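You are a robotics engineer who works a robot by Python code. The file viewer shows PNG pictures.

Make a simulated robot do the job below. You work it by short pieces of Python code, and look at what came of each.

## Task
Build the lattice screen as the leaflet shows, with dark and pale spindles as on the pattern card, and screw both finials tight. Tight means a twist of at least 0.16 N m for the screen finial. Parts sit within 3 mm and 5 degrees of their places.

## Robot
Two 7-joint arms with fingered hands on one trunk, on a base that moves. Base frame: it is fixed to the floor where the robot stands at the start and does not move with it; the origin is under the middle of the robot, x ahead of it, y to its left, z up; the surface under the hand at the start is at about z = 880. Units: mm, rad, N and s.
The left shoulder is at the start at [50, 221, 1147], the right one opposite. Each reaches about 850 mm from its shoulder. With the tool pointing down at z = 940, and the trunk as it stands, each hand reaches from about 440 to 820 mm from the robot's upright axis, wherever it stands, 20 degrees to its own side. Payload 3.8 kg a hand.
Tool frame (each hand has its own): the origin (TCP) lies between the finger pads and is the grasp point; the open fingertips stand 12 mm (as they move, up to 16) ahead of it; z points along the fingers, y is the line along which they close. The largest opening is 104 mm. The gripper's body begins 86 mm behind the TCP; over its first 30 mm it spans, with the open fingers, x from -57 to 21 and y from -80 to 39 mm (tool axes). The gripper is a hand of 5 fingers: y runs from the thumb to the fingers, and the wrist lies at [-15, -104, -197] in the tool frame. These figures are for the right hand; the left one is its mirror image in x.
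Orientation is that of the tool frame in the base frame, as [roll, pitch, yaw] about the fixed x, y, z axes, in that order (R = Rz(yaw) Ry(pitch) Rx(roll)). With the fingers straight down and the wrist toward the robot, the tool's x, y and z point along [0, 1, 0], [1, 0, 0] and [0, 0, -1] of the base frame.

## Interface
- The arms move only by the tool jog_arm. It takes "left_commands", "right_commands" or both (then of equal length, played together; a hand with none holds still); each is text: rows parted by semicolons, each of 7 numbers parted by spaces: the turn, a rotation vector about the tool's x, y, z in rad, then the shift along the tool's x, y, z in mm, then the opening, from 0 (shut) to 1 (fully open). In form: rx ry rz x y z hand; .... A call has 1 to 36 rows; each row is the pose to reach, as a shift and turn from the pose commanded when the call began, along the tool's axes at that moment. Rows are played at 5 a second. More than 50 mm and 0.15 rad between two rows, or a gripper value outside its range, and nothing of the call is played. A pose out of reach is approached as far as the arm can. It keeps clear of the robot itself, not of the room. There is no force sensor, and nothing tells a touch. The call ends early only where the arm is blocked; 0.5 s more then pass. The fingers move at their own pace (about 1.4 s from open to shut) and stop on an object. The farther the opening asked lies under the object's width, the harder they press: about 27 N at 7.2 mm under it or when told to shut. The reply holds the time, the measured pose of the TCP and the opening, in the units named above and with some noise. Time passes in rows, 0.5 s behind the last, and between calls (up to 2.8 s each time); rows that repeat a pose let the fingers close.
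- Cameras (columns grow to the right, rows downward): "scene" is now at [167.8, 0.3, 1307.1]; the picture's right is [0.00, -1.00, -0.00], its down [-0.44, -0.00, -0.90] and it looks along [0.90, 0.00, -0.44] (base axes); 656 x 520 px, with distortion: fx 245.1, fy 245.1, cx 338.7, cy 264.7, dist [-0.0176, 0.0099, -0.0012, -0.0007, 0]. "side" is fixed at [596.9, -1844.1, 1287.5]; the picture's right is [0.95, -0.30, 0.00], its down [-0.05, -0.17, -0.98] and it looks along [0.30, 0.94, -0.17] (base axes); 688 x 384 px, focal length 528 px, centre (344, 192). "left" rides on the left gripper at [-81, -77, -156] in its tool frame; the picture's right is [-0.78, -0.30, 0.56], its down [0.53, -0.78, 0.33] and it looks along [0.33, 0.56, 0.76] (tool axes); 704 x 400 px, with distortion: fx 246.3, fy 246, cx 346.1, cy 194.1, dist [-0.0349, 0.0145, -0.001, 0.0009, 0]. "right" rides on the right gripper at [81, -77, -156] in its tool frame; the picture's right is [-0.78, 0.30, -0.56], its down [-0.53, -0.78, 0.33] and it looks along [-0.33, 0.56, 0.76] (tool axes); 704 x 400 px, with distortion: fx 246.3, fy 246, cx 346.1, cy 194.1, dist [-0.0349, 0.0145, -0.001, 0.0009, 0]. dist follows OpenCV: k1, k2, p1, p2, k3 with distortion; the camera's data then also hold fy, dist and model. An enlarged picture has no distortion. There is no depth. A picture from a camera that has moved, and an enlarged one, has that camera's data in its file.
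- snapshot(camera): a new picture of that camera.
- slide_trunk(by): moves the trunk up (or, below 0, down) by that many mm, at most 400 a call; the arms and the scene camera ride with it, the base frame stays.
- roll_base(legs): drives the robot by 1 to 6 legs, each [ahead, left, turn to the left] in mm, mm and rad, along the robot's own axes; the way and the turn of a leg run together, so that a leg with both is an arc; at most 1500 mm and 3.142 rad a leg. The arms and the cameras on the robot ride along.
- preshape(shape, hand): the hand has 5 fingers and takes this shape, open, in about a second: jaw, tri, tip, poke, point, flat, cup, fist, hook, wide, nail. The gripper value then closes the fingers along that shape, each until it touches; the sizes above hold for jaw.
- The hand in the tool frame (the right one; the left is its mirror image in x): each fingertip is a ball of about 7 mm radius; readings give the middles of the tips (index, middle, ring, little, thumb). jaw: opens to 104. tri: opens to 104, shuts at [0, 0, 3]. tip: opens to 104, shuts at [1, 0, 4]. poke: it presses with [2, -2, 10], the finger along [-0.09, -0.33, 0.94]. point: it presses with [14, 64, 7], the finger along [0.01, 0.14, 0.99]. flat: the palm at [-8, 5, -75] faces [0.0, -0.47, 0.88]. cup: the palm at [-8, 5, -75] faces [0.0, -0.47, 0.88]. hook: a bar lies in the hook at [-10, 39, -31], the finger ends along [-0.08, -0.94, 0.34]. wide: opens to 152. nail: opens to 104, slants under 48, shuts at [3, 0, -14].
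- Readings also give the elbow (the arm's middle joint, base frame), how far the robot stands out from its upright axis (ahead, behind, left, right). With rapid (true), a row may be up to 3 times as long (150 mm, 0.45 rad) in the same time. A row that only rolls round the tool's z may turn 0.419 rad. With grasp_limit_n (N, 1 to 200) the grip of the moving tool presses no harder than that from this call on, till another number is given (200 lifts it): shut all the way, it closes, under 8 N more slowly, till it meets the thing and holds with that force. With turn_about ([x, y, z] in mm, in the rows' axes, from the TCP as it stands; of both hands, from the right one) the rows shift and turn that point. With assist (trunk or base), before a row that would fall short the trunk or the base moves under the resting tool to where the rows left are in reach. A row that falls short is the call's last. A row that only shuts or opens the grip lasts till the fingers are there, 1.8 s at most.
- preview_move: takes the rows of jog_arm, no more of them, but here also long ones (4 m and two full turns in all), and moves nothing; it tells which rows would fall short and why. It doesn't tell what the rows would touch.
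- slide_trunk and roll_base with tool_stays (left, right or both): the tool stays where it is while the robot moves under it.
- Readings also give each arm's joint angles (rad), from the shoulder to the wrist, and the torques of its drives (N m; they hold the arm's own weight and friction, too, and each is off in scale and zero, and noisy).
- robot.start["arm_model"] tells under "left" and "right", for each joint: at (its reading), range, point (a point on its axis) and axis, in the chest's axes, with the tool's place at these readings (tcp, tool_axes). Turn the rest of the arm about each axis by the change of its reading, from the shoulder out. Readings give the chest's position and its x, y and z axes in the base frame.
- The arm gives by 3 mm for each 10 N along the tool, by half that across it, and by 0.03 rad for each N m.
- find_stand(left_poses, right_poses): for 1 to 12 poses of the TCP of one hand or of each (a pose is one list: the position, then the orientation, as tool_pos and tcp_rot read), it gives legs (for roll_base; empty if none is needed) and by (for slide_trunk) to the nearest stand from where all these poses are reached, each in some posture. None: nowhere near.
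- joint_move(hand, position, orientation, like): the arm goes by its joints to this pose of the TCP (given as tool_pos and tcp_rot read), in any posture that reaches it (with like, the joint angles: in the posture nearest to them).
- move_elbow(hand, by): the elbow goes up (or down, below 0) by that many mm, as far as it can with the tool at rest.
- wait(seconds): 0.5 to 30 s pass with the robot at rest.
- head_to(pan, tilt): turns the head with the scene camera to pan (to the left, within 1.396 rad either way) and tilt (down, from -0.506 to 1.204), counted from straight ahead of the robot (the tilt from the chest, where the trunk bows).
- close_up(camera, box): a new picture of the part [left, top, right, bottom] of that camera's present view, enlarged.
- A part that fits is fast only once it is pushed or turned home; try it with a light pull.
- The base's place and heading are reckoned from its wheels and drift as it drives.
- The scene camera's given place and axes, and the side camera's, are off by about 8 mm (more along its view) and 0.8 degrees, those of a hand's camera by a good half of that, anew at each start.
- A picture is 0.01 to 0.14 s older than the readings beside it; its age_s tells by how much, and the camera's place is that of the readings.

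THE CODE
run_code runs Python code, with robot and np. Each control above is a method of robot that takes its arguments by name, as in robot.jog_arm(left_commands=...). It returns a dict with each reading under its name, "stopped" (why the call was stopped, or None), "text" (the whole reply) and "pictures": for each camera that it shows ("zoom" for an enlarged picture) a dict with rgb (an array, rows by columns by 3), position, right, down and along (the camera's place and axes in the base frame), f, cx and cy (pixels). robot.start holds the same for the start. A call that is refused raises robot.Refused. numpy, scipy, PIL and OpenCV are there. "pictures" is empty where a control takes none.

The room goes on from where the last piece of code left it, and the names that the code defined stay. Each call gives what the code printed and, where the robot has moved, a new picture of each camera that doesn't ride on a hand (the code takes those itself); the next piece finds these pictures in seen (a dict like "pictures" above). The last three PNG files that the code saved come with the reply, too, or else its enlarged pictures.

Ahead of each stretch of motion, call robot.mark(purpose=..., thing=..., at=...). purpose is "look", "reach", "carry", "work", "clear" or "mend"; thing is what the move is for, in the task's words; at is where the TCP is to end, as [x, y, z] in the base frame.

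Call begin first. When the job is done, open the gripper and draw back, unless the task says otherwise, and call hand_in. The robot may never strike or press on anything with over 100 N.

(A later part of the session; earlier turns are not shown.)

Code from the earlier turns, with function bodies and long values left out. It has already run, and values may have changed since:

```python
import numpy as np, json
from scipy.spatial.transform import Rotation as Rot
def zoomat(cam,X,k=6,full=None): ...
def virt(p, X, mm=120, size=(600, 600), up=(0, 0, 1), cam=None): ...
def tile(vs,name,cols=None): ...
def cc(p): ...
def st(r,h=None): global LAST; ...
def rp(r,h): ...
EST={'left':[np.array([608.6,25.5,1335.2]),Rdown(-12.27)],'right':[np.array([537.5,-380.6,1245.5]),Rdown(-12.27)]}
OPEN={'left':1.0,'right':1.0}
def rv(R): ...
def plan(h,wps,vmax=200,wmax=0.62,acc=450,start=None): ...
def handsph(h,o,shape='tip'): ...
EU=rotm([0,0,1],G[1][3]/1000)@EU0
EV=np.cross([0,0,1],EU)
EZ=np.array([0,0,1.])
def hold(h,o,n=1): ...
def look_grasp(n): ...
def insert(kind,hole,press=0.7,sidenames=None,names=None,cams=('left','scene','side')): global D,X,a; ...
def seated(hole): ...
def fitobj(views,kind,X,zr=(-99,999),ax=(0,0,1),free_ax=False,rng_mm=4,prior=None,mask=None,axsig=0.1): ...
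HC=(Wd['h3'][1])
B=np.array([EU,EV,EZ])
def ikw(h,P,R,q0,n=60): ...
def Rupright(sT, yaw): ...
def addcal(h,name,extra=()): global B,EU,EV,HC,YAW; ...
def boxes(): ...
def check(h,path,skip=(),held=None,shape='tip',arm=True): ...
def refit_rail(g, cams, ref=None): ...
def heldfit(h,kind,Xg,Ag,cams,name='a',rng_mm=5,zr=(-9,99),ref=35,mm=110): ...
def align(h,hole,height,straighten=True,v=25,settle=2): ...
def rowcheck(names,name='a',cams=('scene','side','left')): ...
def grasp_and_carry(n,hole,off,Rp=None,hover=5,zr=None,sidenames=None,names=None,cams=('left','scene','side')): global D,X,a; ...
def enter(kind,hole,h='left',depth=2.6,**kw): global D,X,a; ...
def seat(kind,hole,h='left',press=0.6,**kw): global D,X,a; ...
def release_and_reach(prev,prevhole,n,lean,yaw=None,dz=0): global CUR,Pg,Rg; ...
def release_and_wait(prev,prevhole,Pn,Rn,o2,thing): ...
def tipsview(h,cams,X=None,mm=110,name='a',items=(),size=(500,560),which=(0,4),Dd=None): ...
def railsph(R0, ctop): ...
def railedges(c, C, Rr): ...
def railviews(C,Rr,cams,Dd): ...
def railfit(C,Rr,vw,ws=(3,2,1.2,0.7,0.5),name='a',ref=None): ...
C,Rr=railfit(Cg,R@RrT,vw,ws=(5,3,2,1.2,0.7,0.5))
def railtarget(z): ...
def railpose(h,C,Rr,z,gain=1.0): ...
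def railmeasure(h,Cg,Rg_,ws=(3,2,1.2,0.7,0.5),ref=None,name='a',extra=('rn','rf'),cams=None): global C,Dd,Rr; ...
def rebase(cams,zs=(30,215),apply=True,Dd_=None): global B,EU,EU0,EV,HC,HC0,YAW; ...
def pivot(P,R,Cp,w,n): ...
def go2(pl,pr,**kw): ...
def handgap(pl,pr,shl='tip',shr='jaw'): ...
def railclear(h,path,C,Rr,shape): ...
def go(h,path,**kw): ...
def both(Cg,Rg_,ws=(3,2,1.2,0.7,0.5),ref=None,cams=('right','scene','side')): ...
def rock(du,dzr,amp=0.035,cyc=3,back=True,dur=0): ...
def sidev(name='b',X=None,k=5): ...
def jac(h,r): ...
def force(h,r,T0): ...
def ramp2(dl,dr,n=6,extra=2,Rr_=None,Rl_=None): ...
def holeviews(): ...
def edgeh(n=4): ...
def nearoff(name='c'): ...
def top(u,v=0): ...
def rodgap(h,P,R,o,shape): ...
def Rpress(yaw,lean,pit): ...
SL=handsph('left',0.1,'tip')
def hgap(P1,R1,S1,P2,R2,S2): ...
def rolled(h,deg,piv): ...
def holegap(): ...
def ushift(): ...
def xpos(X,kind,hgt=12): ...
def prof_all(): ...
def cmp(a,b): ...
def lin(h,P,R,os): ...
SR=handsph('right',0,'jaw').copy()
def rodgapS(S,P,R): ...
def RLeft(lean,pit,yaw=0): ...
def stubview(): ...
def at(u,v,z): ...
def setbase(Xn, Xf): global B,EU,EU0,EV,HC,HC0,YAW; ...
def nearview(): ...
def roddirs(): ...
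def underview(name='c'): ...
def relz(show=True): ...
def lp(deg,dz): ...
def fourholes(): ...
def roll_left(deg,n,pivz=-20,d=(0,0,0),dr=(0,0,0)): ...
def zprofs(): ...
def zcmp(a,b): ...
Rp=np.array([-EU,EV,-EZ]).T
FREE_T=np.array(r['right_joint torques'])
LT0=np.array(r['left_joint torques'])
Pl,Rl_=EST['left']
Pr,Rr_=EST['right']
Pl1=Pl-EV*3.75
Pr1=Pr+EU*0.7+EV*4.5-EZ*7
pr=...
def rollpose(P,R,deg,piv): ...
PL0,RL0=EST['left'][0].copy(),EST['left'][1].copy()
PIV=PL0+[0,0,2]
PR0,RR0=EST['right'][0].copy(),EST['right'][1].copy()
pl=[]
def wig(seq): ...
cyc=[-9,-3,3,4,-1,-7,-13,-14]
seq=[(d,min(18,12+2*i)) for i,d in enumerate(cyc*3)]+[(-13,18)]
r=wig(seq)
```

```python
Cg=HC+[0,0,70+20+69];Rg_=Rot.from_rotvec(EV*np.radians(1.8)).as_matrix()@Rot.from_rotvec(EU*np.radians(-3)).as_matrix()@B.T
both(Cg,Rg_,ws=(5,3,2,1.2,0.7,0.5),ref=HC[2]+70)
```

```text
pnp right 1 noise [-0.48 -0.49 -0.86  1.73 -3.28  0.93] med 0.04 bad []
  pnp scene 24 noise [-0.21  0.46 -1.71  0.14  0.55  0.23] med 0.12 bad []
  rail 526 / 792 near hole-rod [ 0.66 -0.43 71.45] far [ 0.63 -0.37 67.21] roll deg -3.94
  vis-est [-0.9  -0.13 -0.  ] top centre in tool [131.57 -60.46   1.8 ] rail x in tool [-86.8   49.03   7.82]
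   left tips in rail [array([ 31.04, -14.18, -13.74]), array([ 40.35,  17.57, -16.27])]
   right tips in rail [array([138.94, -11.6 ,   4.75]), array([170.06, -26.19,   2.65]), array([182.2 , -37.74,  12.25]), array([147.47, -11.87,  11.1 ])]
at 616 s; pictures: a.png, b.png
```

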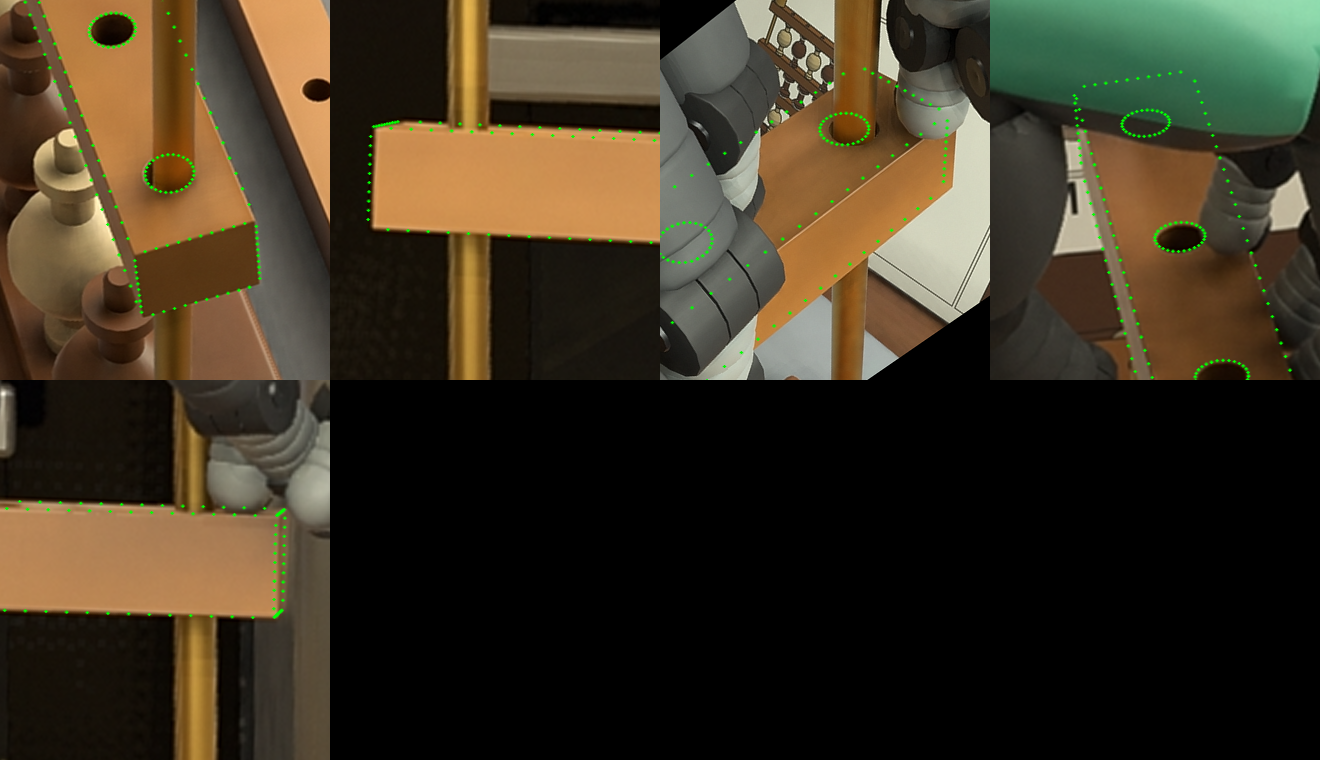

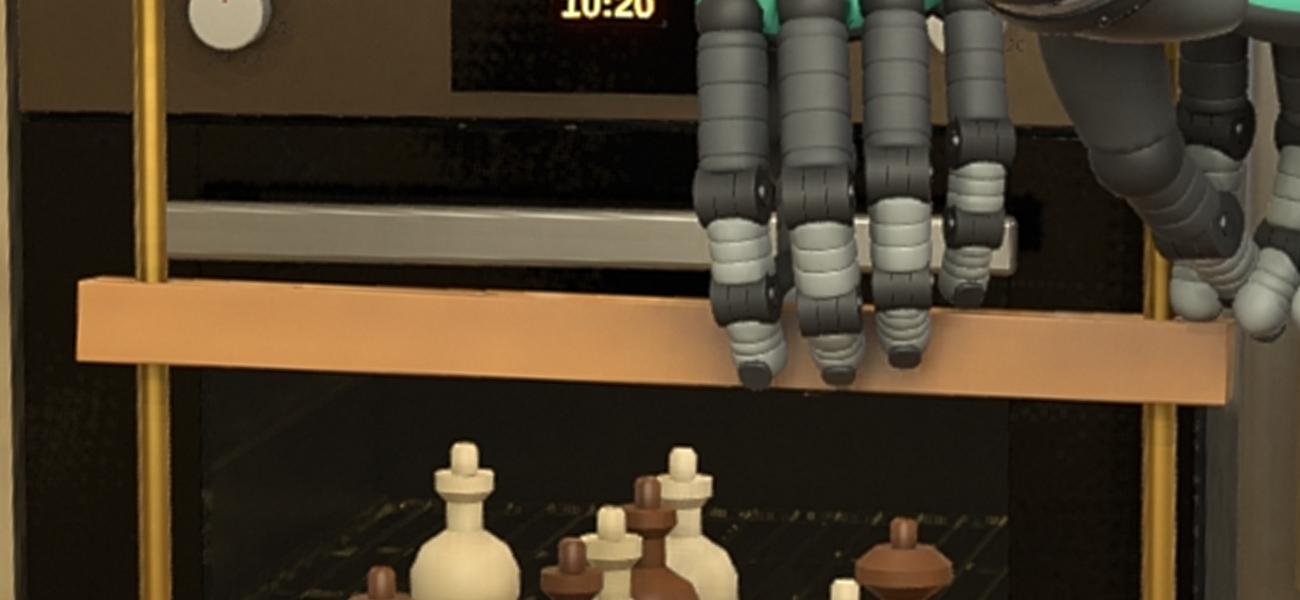

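```python
Pr,Rr_=EST['right'];Pl,Rl_=EST['left']
print([rodgapS(SR,Pr-EZ*d,Rr_) for d in(0,20,40,68)],[rodgapS(SL,Pl-EZ*d,Rl_) for d in(0,68)])
print(check('right',[(Pr-EZ*d,Rr_,0) for d in(0,20,40,68)],shape='jaw'))
print(ikw('left',Pl-EZ*70,Rl_,np.array(LAST['left_joint angles'])),ikw('right',Pr-EZ*70,Rr_,np.array(LAST['right_joint angles'])))
pv=C+Rr@[37,0,-10]
P,R=rollpose(Pl,Rl_,5,pv)
robot.mark(purpose='carry',thing='first rail',at=[float(x) for x in Pl-EZ*68])
r=ramp2(P-Pl-EZ*8,-EZ*6,n=4,extra=2,Rl_=R)
both(C-EZ*8,Rot.from_rotvec(EU*np.radians(2)).as_matrix()@Rr,ws=(4,3,2,1.2,0.7,0.5),ref=HC[2]+70)
```

```text
[(4.5, 0), (4.5, 0), (4.5, 0), (4.5, 0)] [(31.4, 43), (31.4, 43)]
  clear [('rf', (8.8, 3, 8))] joint margin 0.16 ikerr 1.0 rows 4
8.8
(array([ 1.16,  0.13, -0.97,  0.9 ,  1.61, -1.14, -1.11]), 0.0, 0.53, array([ 465.1 ,  169.33, 1153.22])) (array([ 1.33,  0.07, -0.12,  0.19,  1.16, -1.22, -1.3 ]), 1.4, 0.16, array([ 381.27, -296.15, 1212.48]))
t=617.8 stopped=None
 left: pos [676.5, -195.8, 1059.7] rot [3.0, -0.061, -0.194] w 14.8 q [1.405, 0.169, -1.23, 0.92, 1.815, -1.145, -0.979] elbow [483.8, 170.7, 1212.5]
 right: pos [777.6, -227.7, 1078.7] rot [2.76, -0.139, 2.445] w 0.2 q [1.323, 0.204, -0.609, 0.489, 1.587, -1.225, -1.049] elbow [372.0, -322.5, 1204.5]
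   left meas-est [-0.83 -0.98  0.65] [-1.33  4.09  0.08] torques [19.83, 0.01, 7.14, 1.95, -0.01, 1.89, -0.27]
   right meas-est [0.4  1.58 0.91] [-2.21  1.03 -2.4 ] torques [24.07, 0.23, 4.47, 7.4, 0.88, 0.3, -0.21]
right F u,v,z -0.6 0.9 -0.2
left F u,v,z 5.1 -2.8 -0.5
[[6.3, 0.9, 3.2], [-11.2, 3.8, 3.8], [-27.9, 4.2, 0.9], [-42.3, 5.5, -11.9], [-0.2, 7.6, -1.9]] [[-9.1, 12.7, 4.2], [10.8, 14.2, 4.3], [28.2, 14.0, 1.0], [42.6, 8.6, -12.3], [-0.1, -19.2, 2.5]]
  pnp right 1 noise [-0.74  0.19 -0.92  0.43 -3.94 -1.16] med 0.04 bad []
  pnp scene 24 noise [-0.34  0.47 -1.32 -0.05  0.91  0.13] med 0.1 bad []
  rail 741 / 1109 near hole-rod [-0.13  0.24 70.9 ] far [-0.58 -0.36 55.79] roll deg -1.83
  vis-est [-1.36 -0.23  0.35] top centre in tool [131.24 -60.47   1.84] rail x in tool [-87.43  47.1   11.75]
   left tips in rail [array([ 30.82, -15.34, -14.82]), array([ 40.25,  16.48, -15.51])]
   right tips in rail [array([138.3 , -11.06,  11.39]), array([169.48, -25.67,  11.22]), array([181.18, -36.85,  21.77]), array([146.54, -11.09,  18.12])]
at 618 s; pictures: scene, side, a.png, b.png
```

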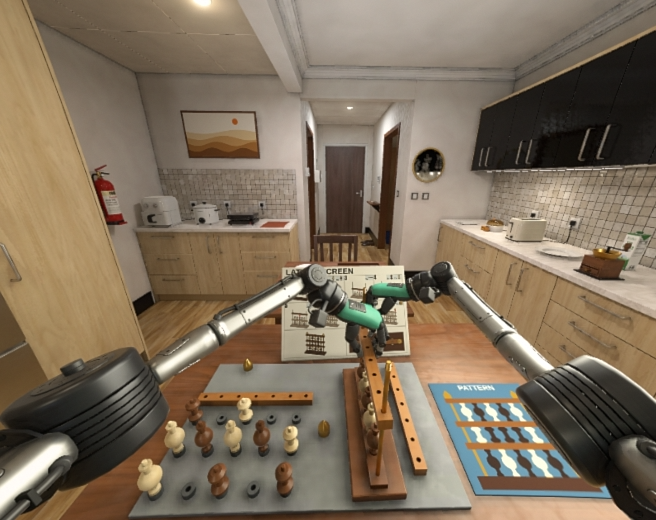

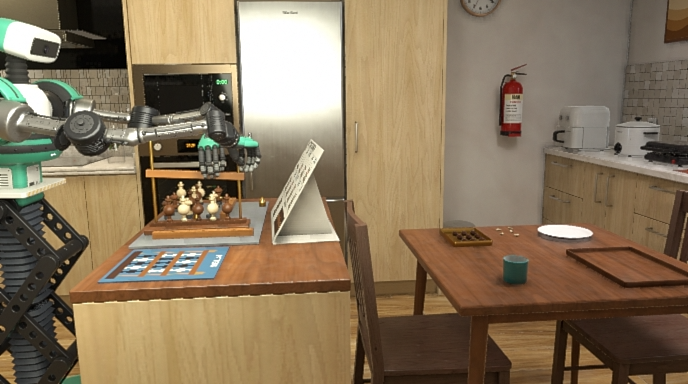

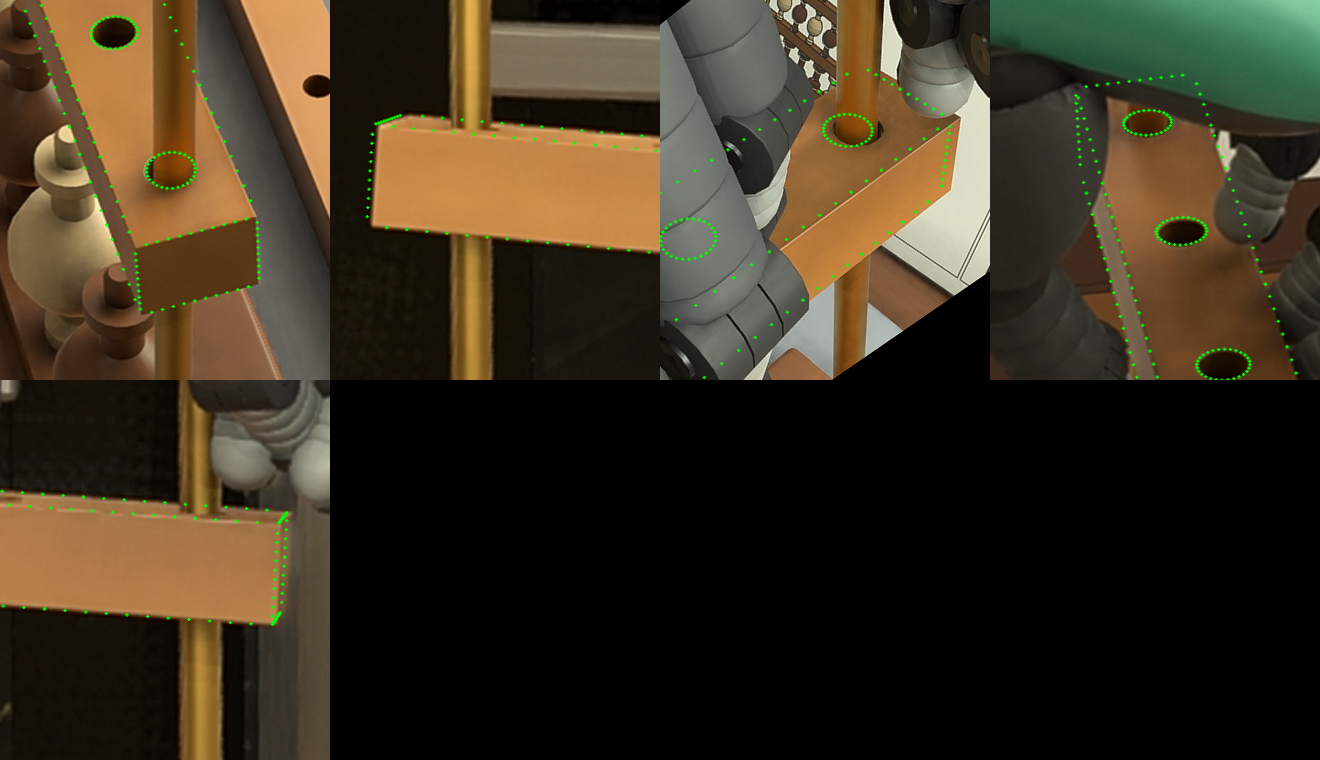

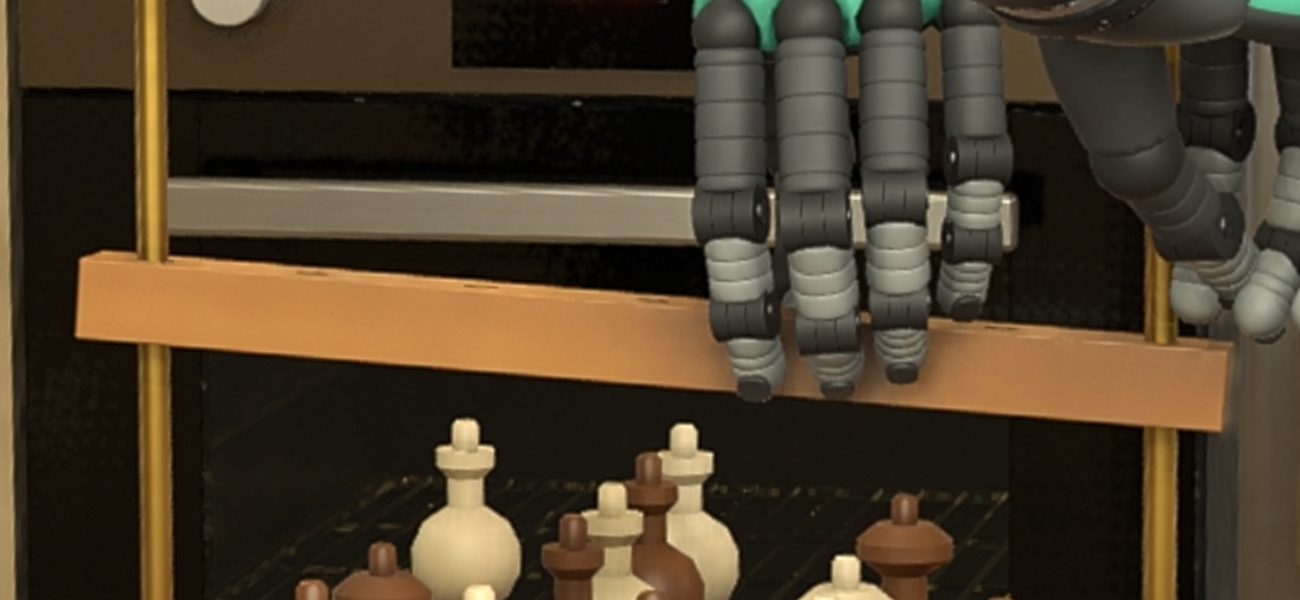

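```python
def uvz(u,v,z): return np.r_[(HC+EU*u+EV*v)[:2],z]
Cb=C.copy();Pg=top(-90,0)-EZ*8+[1.0,0.2,0];print(Pg,B@(Pg-HC))
Pr,Rr_=EST['right']
wps=[dict(P=uvz(143,-55,1098),R=Rpress(27,20,6),o=0,r=25),dict(P=uvz(-40,-85,1118),R=Rpress(5,6,0),o=0.42,r=45),dict(P=Pg+EZ*40,R=Rp,o=0.42,r=14,v=120),dict(P=Pg,R=Rp,o=0.42,v=50)]
pr=plan('right',wps,vmax=180)
print(len(pr),check('right',pr,shape='jaw'));handgap([(EST['left'][0],EST['left'][1],0.16)],pr,'jaw','jaw')
def railgap(h,path,shape,C_,R_):
    best=(99,)
    for i,(P,R,o) in enumerate(path):
        S=handsph(h,o,shape);L=np.abs((S[:,:3]@R.T+P-C_+R_[:,2]*10)@R_)-[144.5,12,10];d=np.linalg.norm(np.maximum(L,0),axis=1)+np.minimum(L.max(1),0)-S[:,3]
        if d.min()<best[0]: best=(round(float(d.min()),1),i,int(d.argmin()))
    return best
print([railgap('right',[p],'jaw',C,Rr)[0] for p in pr])
print(check('right',[(Pg-EZ*d,Rp,0.16) for d in(0,30,68)],shape='jaw'))
```

```text
[ 550.54 -170.02 1070.19] [-88.37   1.3  150.61]
  clear [('rf', (9.9, 0, 8)), ('rn', (13.5, 14, 51))] joint margin 0.39 ikerr 0.0 rows 16
16 9.9
  hand gap (4.5, 4, (np.int64(35), np.int64(0)))
[9.4, 29.5, 42.6, 45.9, 48.1, 50.0, 51.6, 48.6, 37.4, 27.8, 24.8, 23.0, 15.4, 9.7, 8.8, 8.6]
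  clear [('rf', (-8.7, 0, 35)), ('A2', (1.9, 2, 10)), ('C5', (9.0, 2, 30)), ('rn', (13.5, 0, 51)), ('A4', (38.8, 2, 40))] joint margin 0.51 ikerr 0.0 rows 3
-8.7
at 618 s; pictures: none, as the robot has not moved
```

```python
wps=[dict(P=uvz(140,-75,1098),R=Rpress(26,19,6),o=0,r=35),dict(P=uvz(-45,-100,1118),R=Rpress(5,6,0),o=0.35,r=45),dict(P=Pg+EZ*40,R=Rp,o=0.42,r=14,v=120),dict(P=Pg,R=Rp,o=0.42,v=50)]
pr=plan('right',wps,vmax=190)
c1=check('right',pr,shape='jaw');c2=handgap([(EST['left'][0],EST['left'][1],0.16)],pr,'jaw','jaw');c3=min(railgap('right',[p],'jaw',C,Rr)[0] for p in pr);print(c1,c2,c3)
if min(c1,c3)>5 and c2>10:
    robot.mark(purpose='reach',thing='near end of the first rail',at=[float(x) for x in Pg])
    r=go('right',pr+[pr[-1]]*2);FREE_T=np.array(r['right_joint torques'])
    both(C,Rr,ref=HC[2]+70)
```

```text
clear [('rf', (9.9, 0, 8)), ('rn', (13.5, 15, 51))] joint margin 0.3 ikerr 0.0 rows 17
  hand gap (20.3, 9, (np.int64(9), np.int64(45)))
9.9 20.3 8.1
t=621.7 stopped=None
 right: pos [550.7, -169.4, 1070.4] rot [-3.139, 0.006, 2.955] w 41.3 q [0.969, 0.618, -0.724, 1.745, 1.534, -1.557, -0.707] elbow [277.9, -416.7, 1132.4]
  rows 19 meas-est [0.16 0.62 0.21] [-3.66 -5.41  1.12] tips [5.8, 28.3, 4.0] [-1.0, -28.5, 2.7]
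  pnp right 8 noise [-1.63 -0.78 -0.35  0.58 -3.96 -0.64] med 0.08 bad []
  pnp scene 23 noise [-0.2   0.38 -1.25 -0.27  0.73  0.23] med 0.12 bad []
  rail 641 / 896 near hole-rod [-0.21  0.19 70.97] far [-0.65 -0.49 55.85] roll deg -1.98
  vis-est [-2.36  0.86 -2.63] top centre in tool [-91.31  -0.94  -5.21] rail x in tool [-99.81  -0.13   6.09]
   left tips in rail [array([ 31.13, -15.37, -15.  ]), array([ 40.52,  16.45, -15.61])]
   right tips in rail [array([-96.41,  29.59, -14.18]), array([-62.71,  30.63,  -8.08]), array([-49.6 ,  31.13,   5.17]), array([-89.63, -27.23, -14.28])]
at 622 s; pictures: scene, side, a.png, b.png
```

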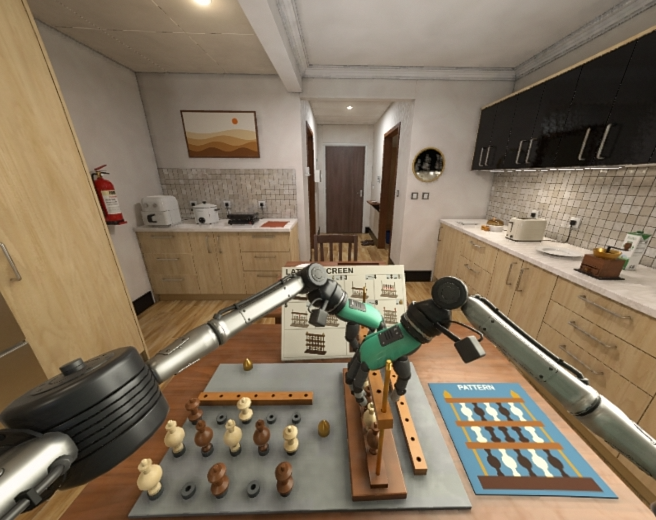

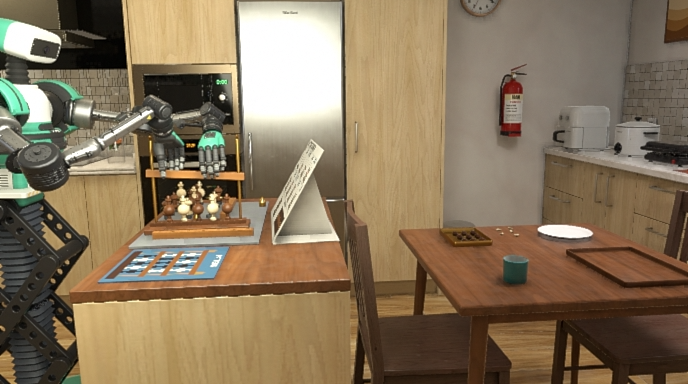

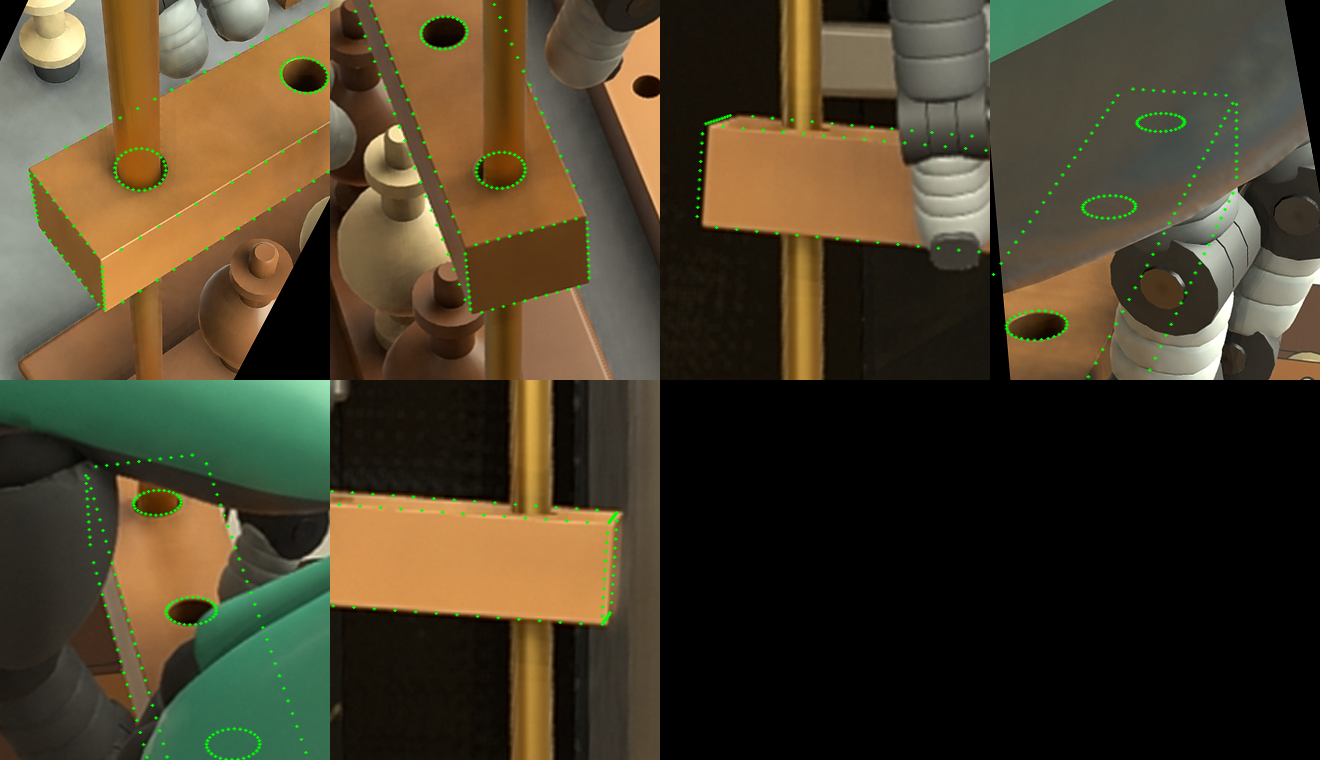

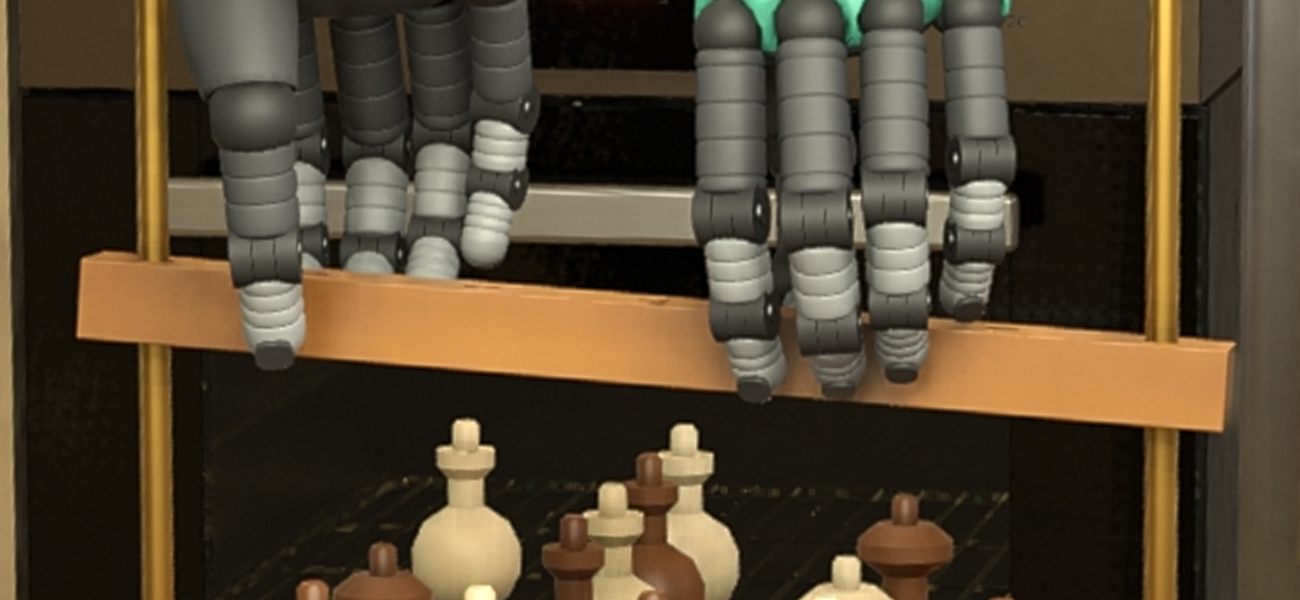

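```python
Pr,Rr_=EST['right'];Pl,Rl_=EST['left']
Pr1=Pr+EZ*3+EV*0.6
pv=C+Rr@[37,0,-10];Pl1,Rl1=rollpose(Pl,Rl_,2.5,pv)
pr=[(Pr+(Pr1-Pr)*min(1,(i+1)/2),Rr_,o) for i,o in enumerate([0.34,0.26,0.18,0.12,0.12])];pl=hold('left',0,5)
for f,dl,dr in((0.3,0,2.5),(0.6,1,6),(1,3,10.5),(1,6,13.5),(1,9,16.5),(1,11,18.5),(1,12,19.5),(1,12,19.5)):
    pl.append((Pl+(Pl1-Pl)*f-EZ*dl,Rot.from_rotvec(rv(Rl1@Rl_.T)*f).as_matrix()@Rl_,0));pr.append((Pr1-EZ*dr,Rr_,0.12))
robot.mark(purpose='carry',thing='first rail',at=[float(x) for x in Pr1-EZ*69])
r=go2(pl,pr);force('right',r,FREE_T);force('left',r,LT0);print(r['right_fingertips'],r['left_fingertips'])
both(HC+[0,0,70+20+49],B.T,ws=(5,3,2,1.2,0.7,0.5),ref=HC[2]+70)
```

```text
t=625.2 stopped=None
 left: pos [675.0, -195.7, 1058.5] rot [3.037, -0.076, -0.2] w 16.0 q [1.419, 0.152, -1.244, 0.902, 1.789, -1.155, -0.974] elbow [483.9, 166.0, 1219.2]
 right: pos [549.6, -166.7, 1064.9] rot [3.136, 0.019, 2.958] w 18.8 q [0.955, 0.616, -0.726, 1.745, 1.522, -1.539, -0.726] elbow [279.2, -417.2, 1127.0]
   left meas-est [-2.34 -0.94 11.43] [-10.85  -9.6   -1.  ] torques [10.64, 0.16, 0.91, 0.55, -1.12, 0.15, -0.19]
   right meas-est [-1.05  2.73 11.21] [  1.99 -19.71   4.18] torques [6.27, 2.99, -0.71, 1.93, -0.32, -0.31, -0.17]
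right F u,v,z -1.3 1.8 -26.1
left F u,v,z 2.3 -2.4 -16.0
[[5.9, 13.7, 3.2], [-10.4, 15.2, 3.1], [-28.2, 13.9, 0.0], [-42.4, 12.8, -11.4], [0.5, -19.3, 2.0]] [[-5.0, 13.3, 4.0], [11.1, 13.8, 3.3], [27.1, 13.6, 1.4], [43.1, 8.9, -11.4], [1.2, -19.1, 1.8]]
  pnp right 8 noise [-1.71 -2.32 -0.9  -0.25 -3.04  3.02] med 0.11 bad []
  pnp scene 22 noise [-0.04  0.26 -1.2  -0.38  0.66  0.33] med 0.11 bad []
  rail 208 / 415 near hole-rod [ 0.24  0.8  50.8 ] far [ 0.21 -2.1  48.66] roll deg 0.35
  vis-est [-2.89  1.94  8.91] top centre in tool [-91.58  -4.26   4.78] rail x in tool [-99.96  -1.5    2.47]
   left tips in rail [array([ 34.  , -14.56,  -2.71]), array([40.34, 17.88, -3.55])]
   right tips in rail [array([-97.75,  16.5 ,  -0.86]), array([-63.75,  17.22,   3.18]), array([-49.82,  16.35,  14.92]), array([-91.89, -16.42,   0.55])]
at 625 s; pictures: scene, side, a.png, b.png
```

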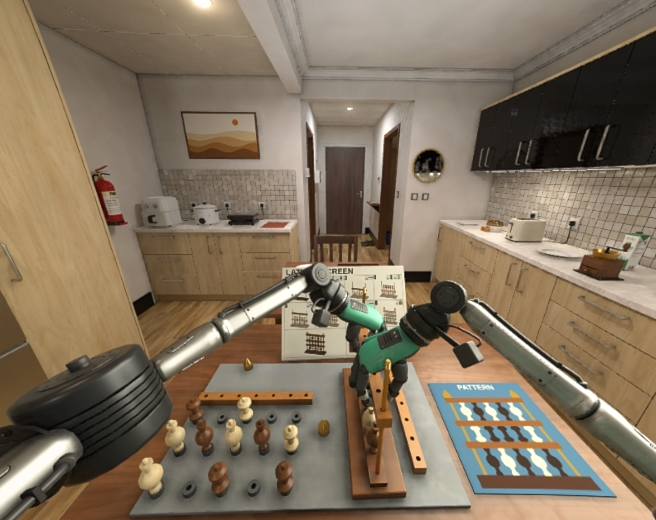

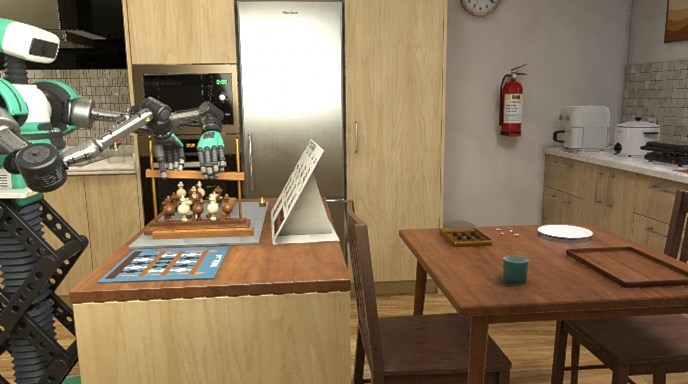

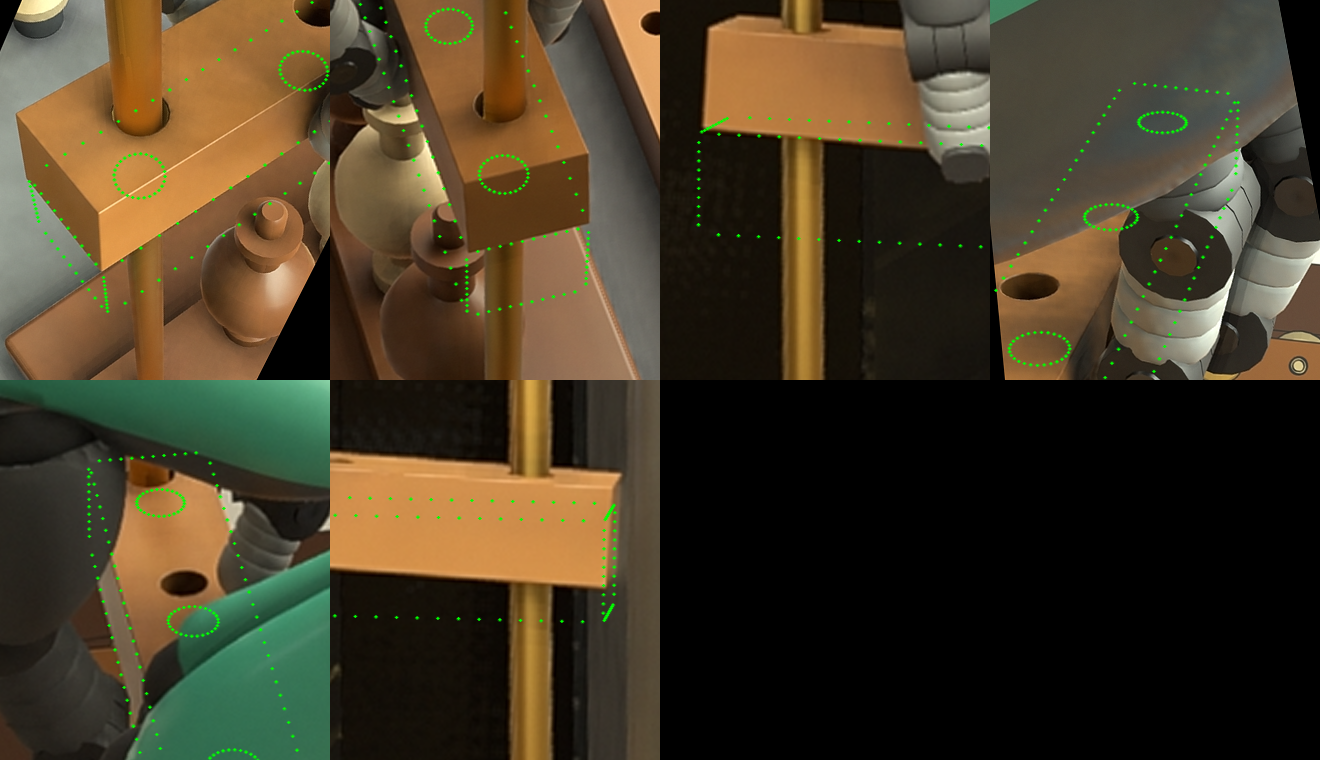

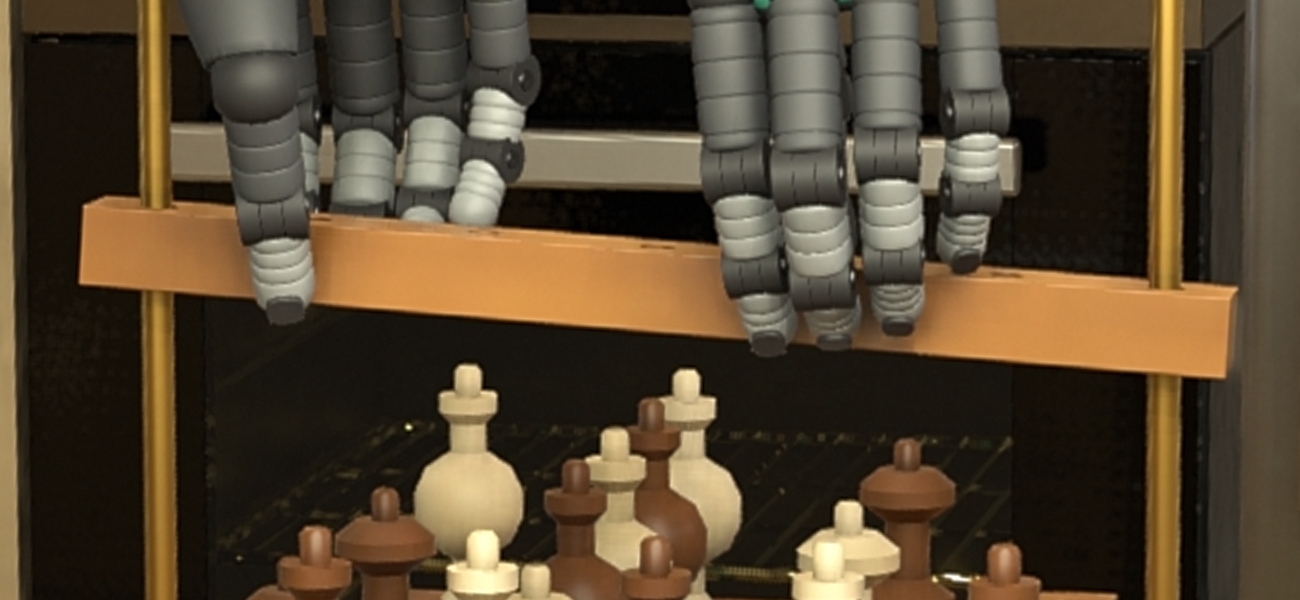

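```python
Rg_=Rot.from_rotvec(EV*np.radians(3.4)).as_matrix()@B.T
railmeasure('right',HC+[0,0,70+20+63],Rg_,ws=(3,2,1.2,0.7,0.5),ref=HC[2]+70,extra=())
def wig2(seq,base=None):
    (Pl,Rl_),(Pr,Rr_)=base or (EST['left'],EST['right']);pl=[];pr=[]
    for d,zl,zr in seq:
        P,R=rollpose(Pl,Rl_,d,Pl+Rl_@[0,-3,3]);pl.append((P-EZ*zl,R,OPEN['left']))
        P,R=rollpose(Pr,Rr_,d,Pr+Rr_@[0,-3,3]);pr.append((P-EZ*zr,R,OPEN['right']))
    r=go2(pl,pr);force('right',r,FREE_T);force('left',r,LT0);print(r['right_fingertips'],r['left_fingertips']);return r
cyc=[4,6,2,-3,-6,-2]
seq=[(0,-5,0),(0,-9,0)]+[(d,-9,0) for d in cyc*2]+[(0,-9,0)]*2
robot.mark(purpose='mend',thing='first rail, bound again',at=[float(x) for x in EST['right'][0]])
r=wig2(seq)
z=zoomat('side',C,k=5);tile([virt(z,C,150,(1300,600),cam=cc(z))],'b')
```

```text
pnp right 8 noise [-1.7  -2.32 -0.9  -0.26 -3.05  3.02] med 0.11 bad []
  pnp scene 22 noise [-0.03  0.26 -1.2  -0.38  0.65  0.33] med 0.11 bad []
  rail 594 / 880 near hole-rod [ 0.04  0.72 70.78] far [-0.41 -0.47 55.68] roll deg -0.72
  vis-est [-2.89  1.94  8.91] top centre in tool [-92.41  -3.07  -8.67] rail x in tool [-99.71  -0.85   7.52]
t=628.9 stopped=None
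 left: pos [677.4, -196.0, 1059.2] rot [3.047, -0.068, -0.196] w 15.9 q [1.429, 0.157, -1.257, 0.916, 1.792, -1.157, -0.951] elbow [483.9, 169.3, 1221.6]
 right: pos [551.1, -168.8, 1051.0] rot [-3.135, -0.004, 2.955] w 16.7 q [0.955, 0.621, -0.752, 1.733, 1.525, -1.531, -0.73] elbow [277.1, -414.5, 1128.1]
   left meas-est [ 0.06 -1.24  3.13] [ 0.52 -3.74  3.7 ] torques [18.26, -0.01, 6.03, 1.43, -0.13, 1.4, -0.18]
   right meas-est [ 0.45  0.63 -2.69] [-5.73  5.16  1.14] torques [22.75, 0.82, 12.97, 5.98, 0.74, 1.45, -0.11]
right F u,v,z 2.6 -1.0 10.4
left F u,v,z 4.5 -2.5 -3.2
[[5.8, 10.9, 2.8], [-10.7, 11.2, 2.3], [-26.3, 14.3, 0.0], [-42.9, 15.7, -12.6], [0.3, -13.3, 1.0]] [[-9.2, 14.5, 4.0], [12.3, 13.4, 3.3], [27.1, 14.7, 1.0], [43.1, 8.9, -11.4], [1.9, -18.9, 2.3]]
at 629 s; pictures: scene, side, a.png, b.png
```

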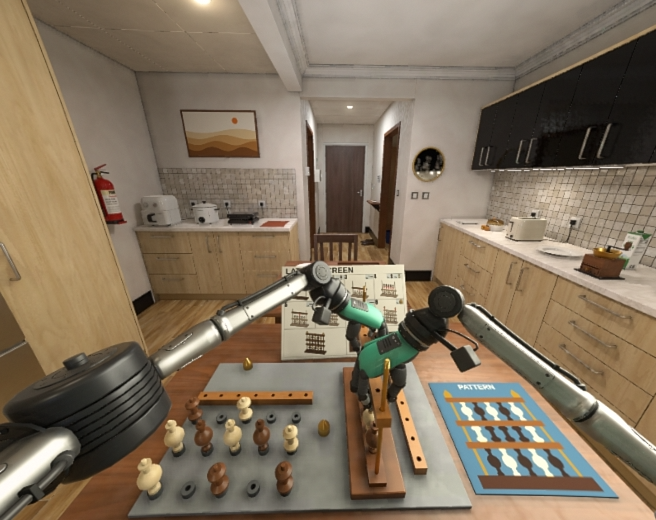

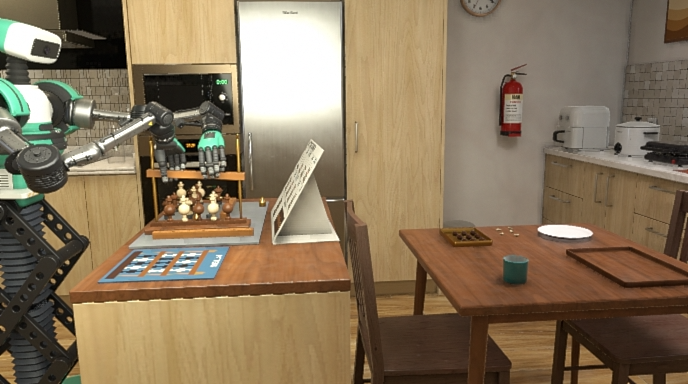

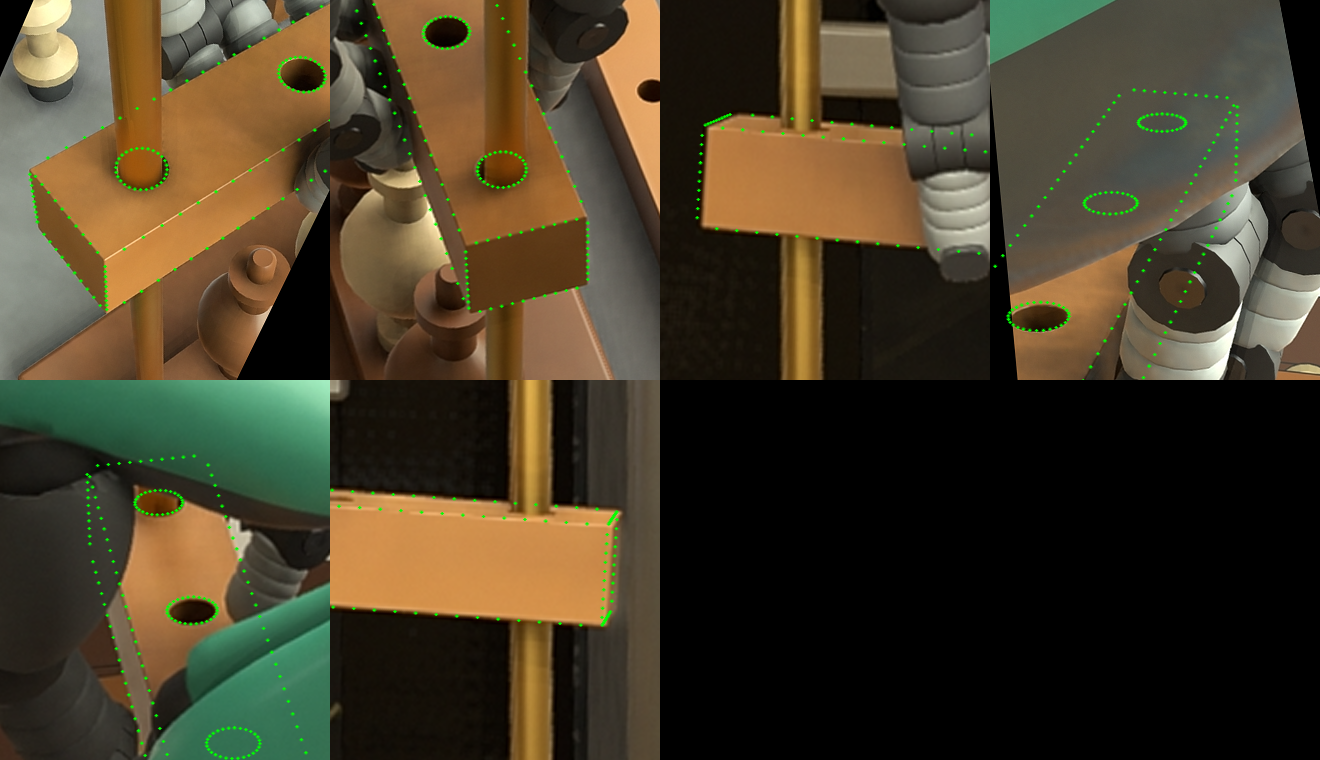

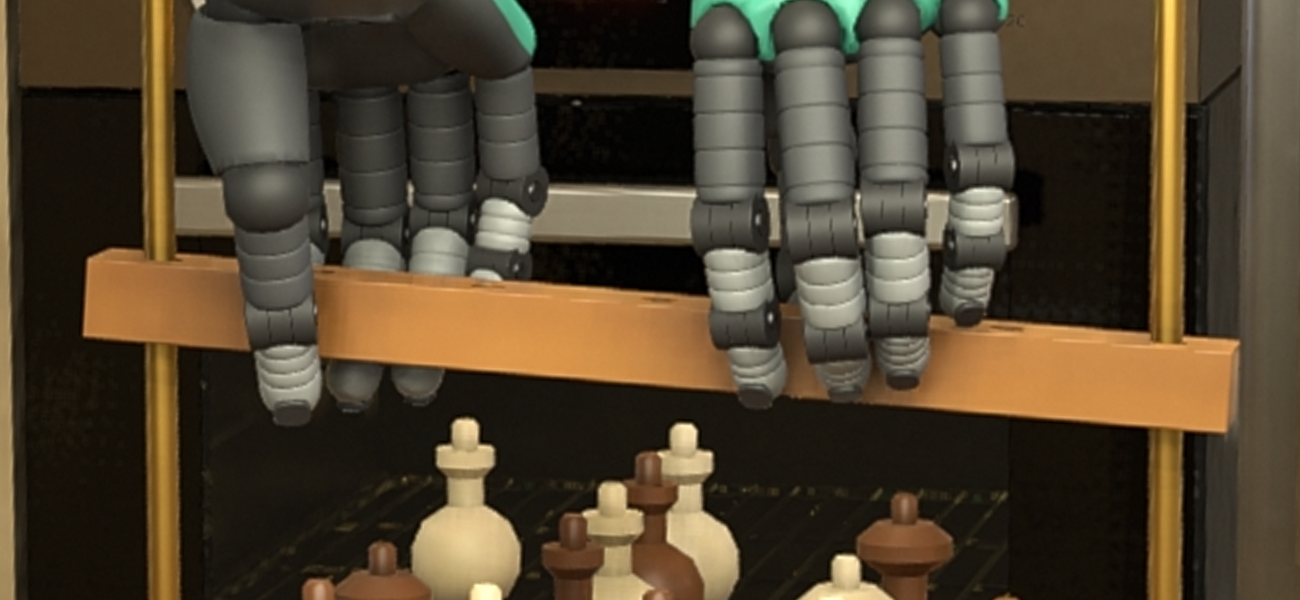

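```python
Pr,Rr_=EST['right'];Pt=Pr.copy();Pt[2]=1094.5;Pt=Pt-EU*3-EV*3.6
pr=[(Pr-EZ*2,Rr_,0.2),(Pr-EZ*2,Rr_,0.32),(Pr-EZ*1,Rr_,0.38)]+[(Pr+(Pt-Pr)*f,Rr_,o) for f,o in((0.15,0.38),(0.45,0.38),(0.75,0.38),(0.95,0.36),(1,0.2),(1,0),(1,0))]
robot.mark(purpose='mend',thing='near end of the first rail',at=[float(x) for x in Pt-EZ*4])
r=go('right',pr);FREE_T=np.array(r['right_joint torques']);force('left',r,LT0)
both(C,Rr,ws=(4,3,2,1.2,0.7,0.5),ref=HC[2]+70)
```

```text
t=633.1 stopped=None
 right: pos [547.6, -169.7, 1094.0] rot [-3.136, 0.001, 2.953] w 0.0 q [1.021, 0.618, -0.717, 1.749, 1.567, -1.593, -0.667] elbow [288.0, -416.1, 1140.7]
  rows 10 meas-est [ 0.57  2.71 -0.5 ] [-5.68  0.06 -0.88] tips [8.2, 4.7, 4.3] [0.4, 1.3, 0.0]
left F u,v,z 2.7 -2.0 -3.2
  pnp right 9 noise [-1.97 -1.67  0.33 -0.53 -2.05  0.5 ] med 0.09 bad []
  pnp scene 23 noise [-0.04  0.4  -1.39 -0.27  0.51  0.42] med 0.11 bad []
  rail 655 / 965 near hole-rod [ 1.06  2.52 70.95] far [ 0.58 -0.65 55.69] roll deg -1.36
  vis-est [-1.43  2.05 -2.25] top centre in tool [-94.92   1.88  19.16] rail x in tool [-99.83  -0.9    5.73]
   left tips in rail [array([ 31.31, -14.57, -15.51]), array([ 41.64,  18.81, -14.49])]
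   right tips in rail [array([-103.83,    1.73,    8.96]), array([-68.94,   1.06,  13.85]), array([-54.05,   1.75,  28.25]), array([-96.25,  -1.68,  13.64])]
at 633 s; pictures: scene, side, a.png, b.png
```

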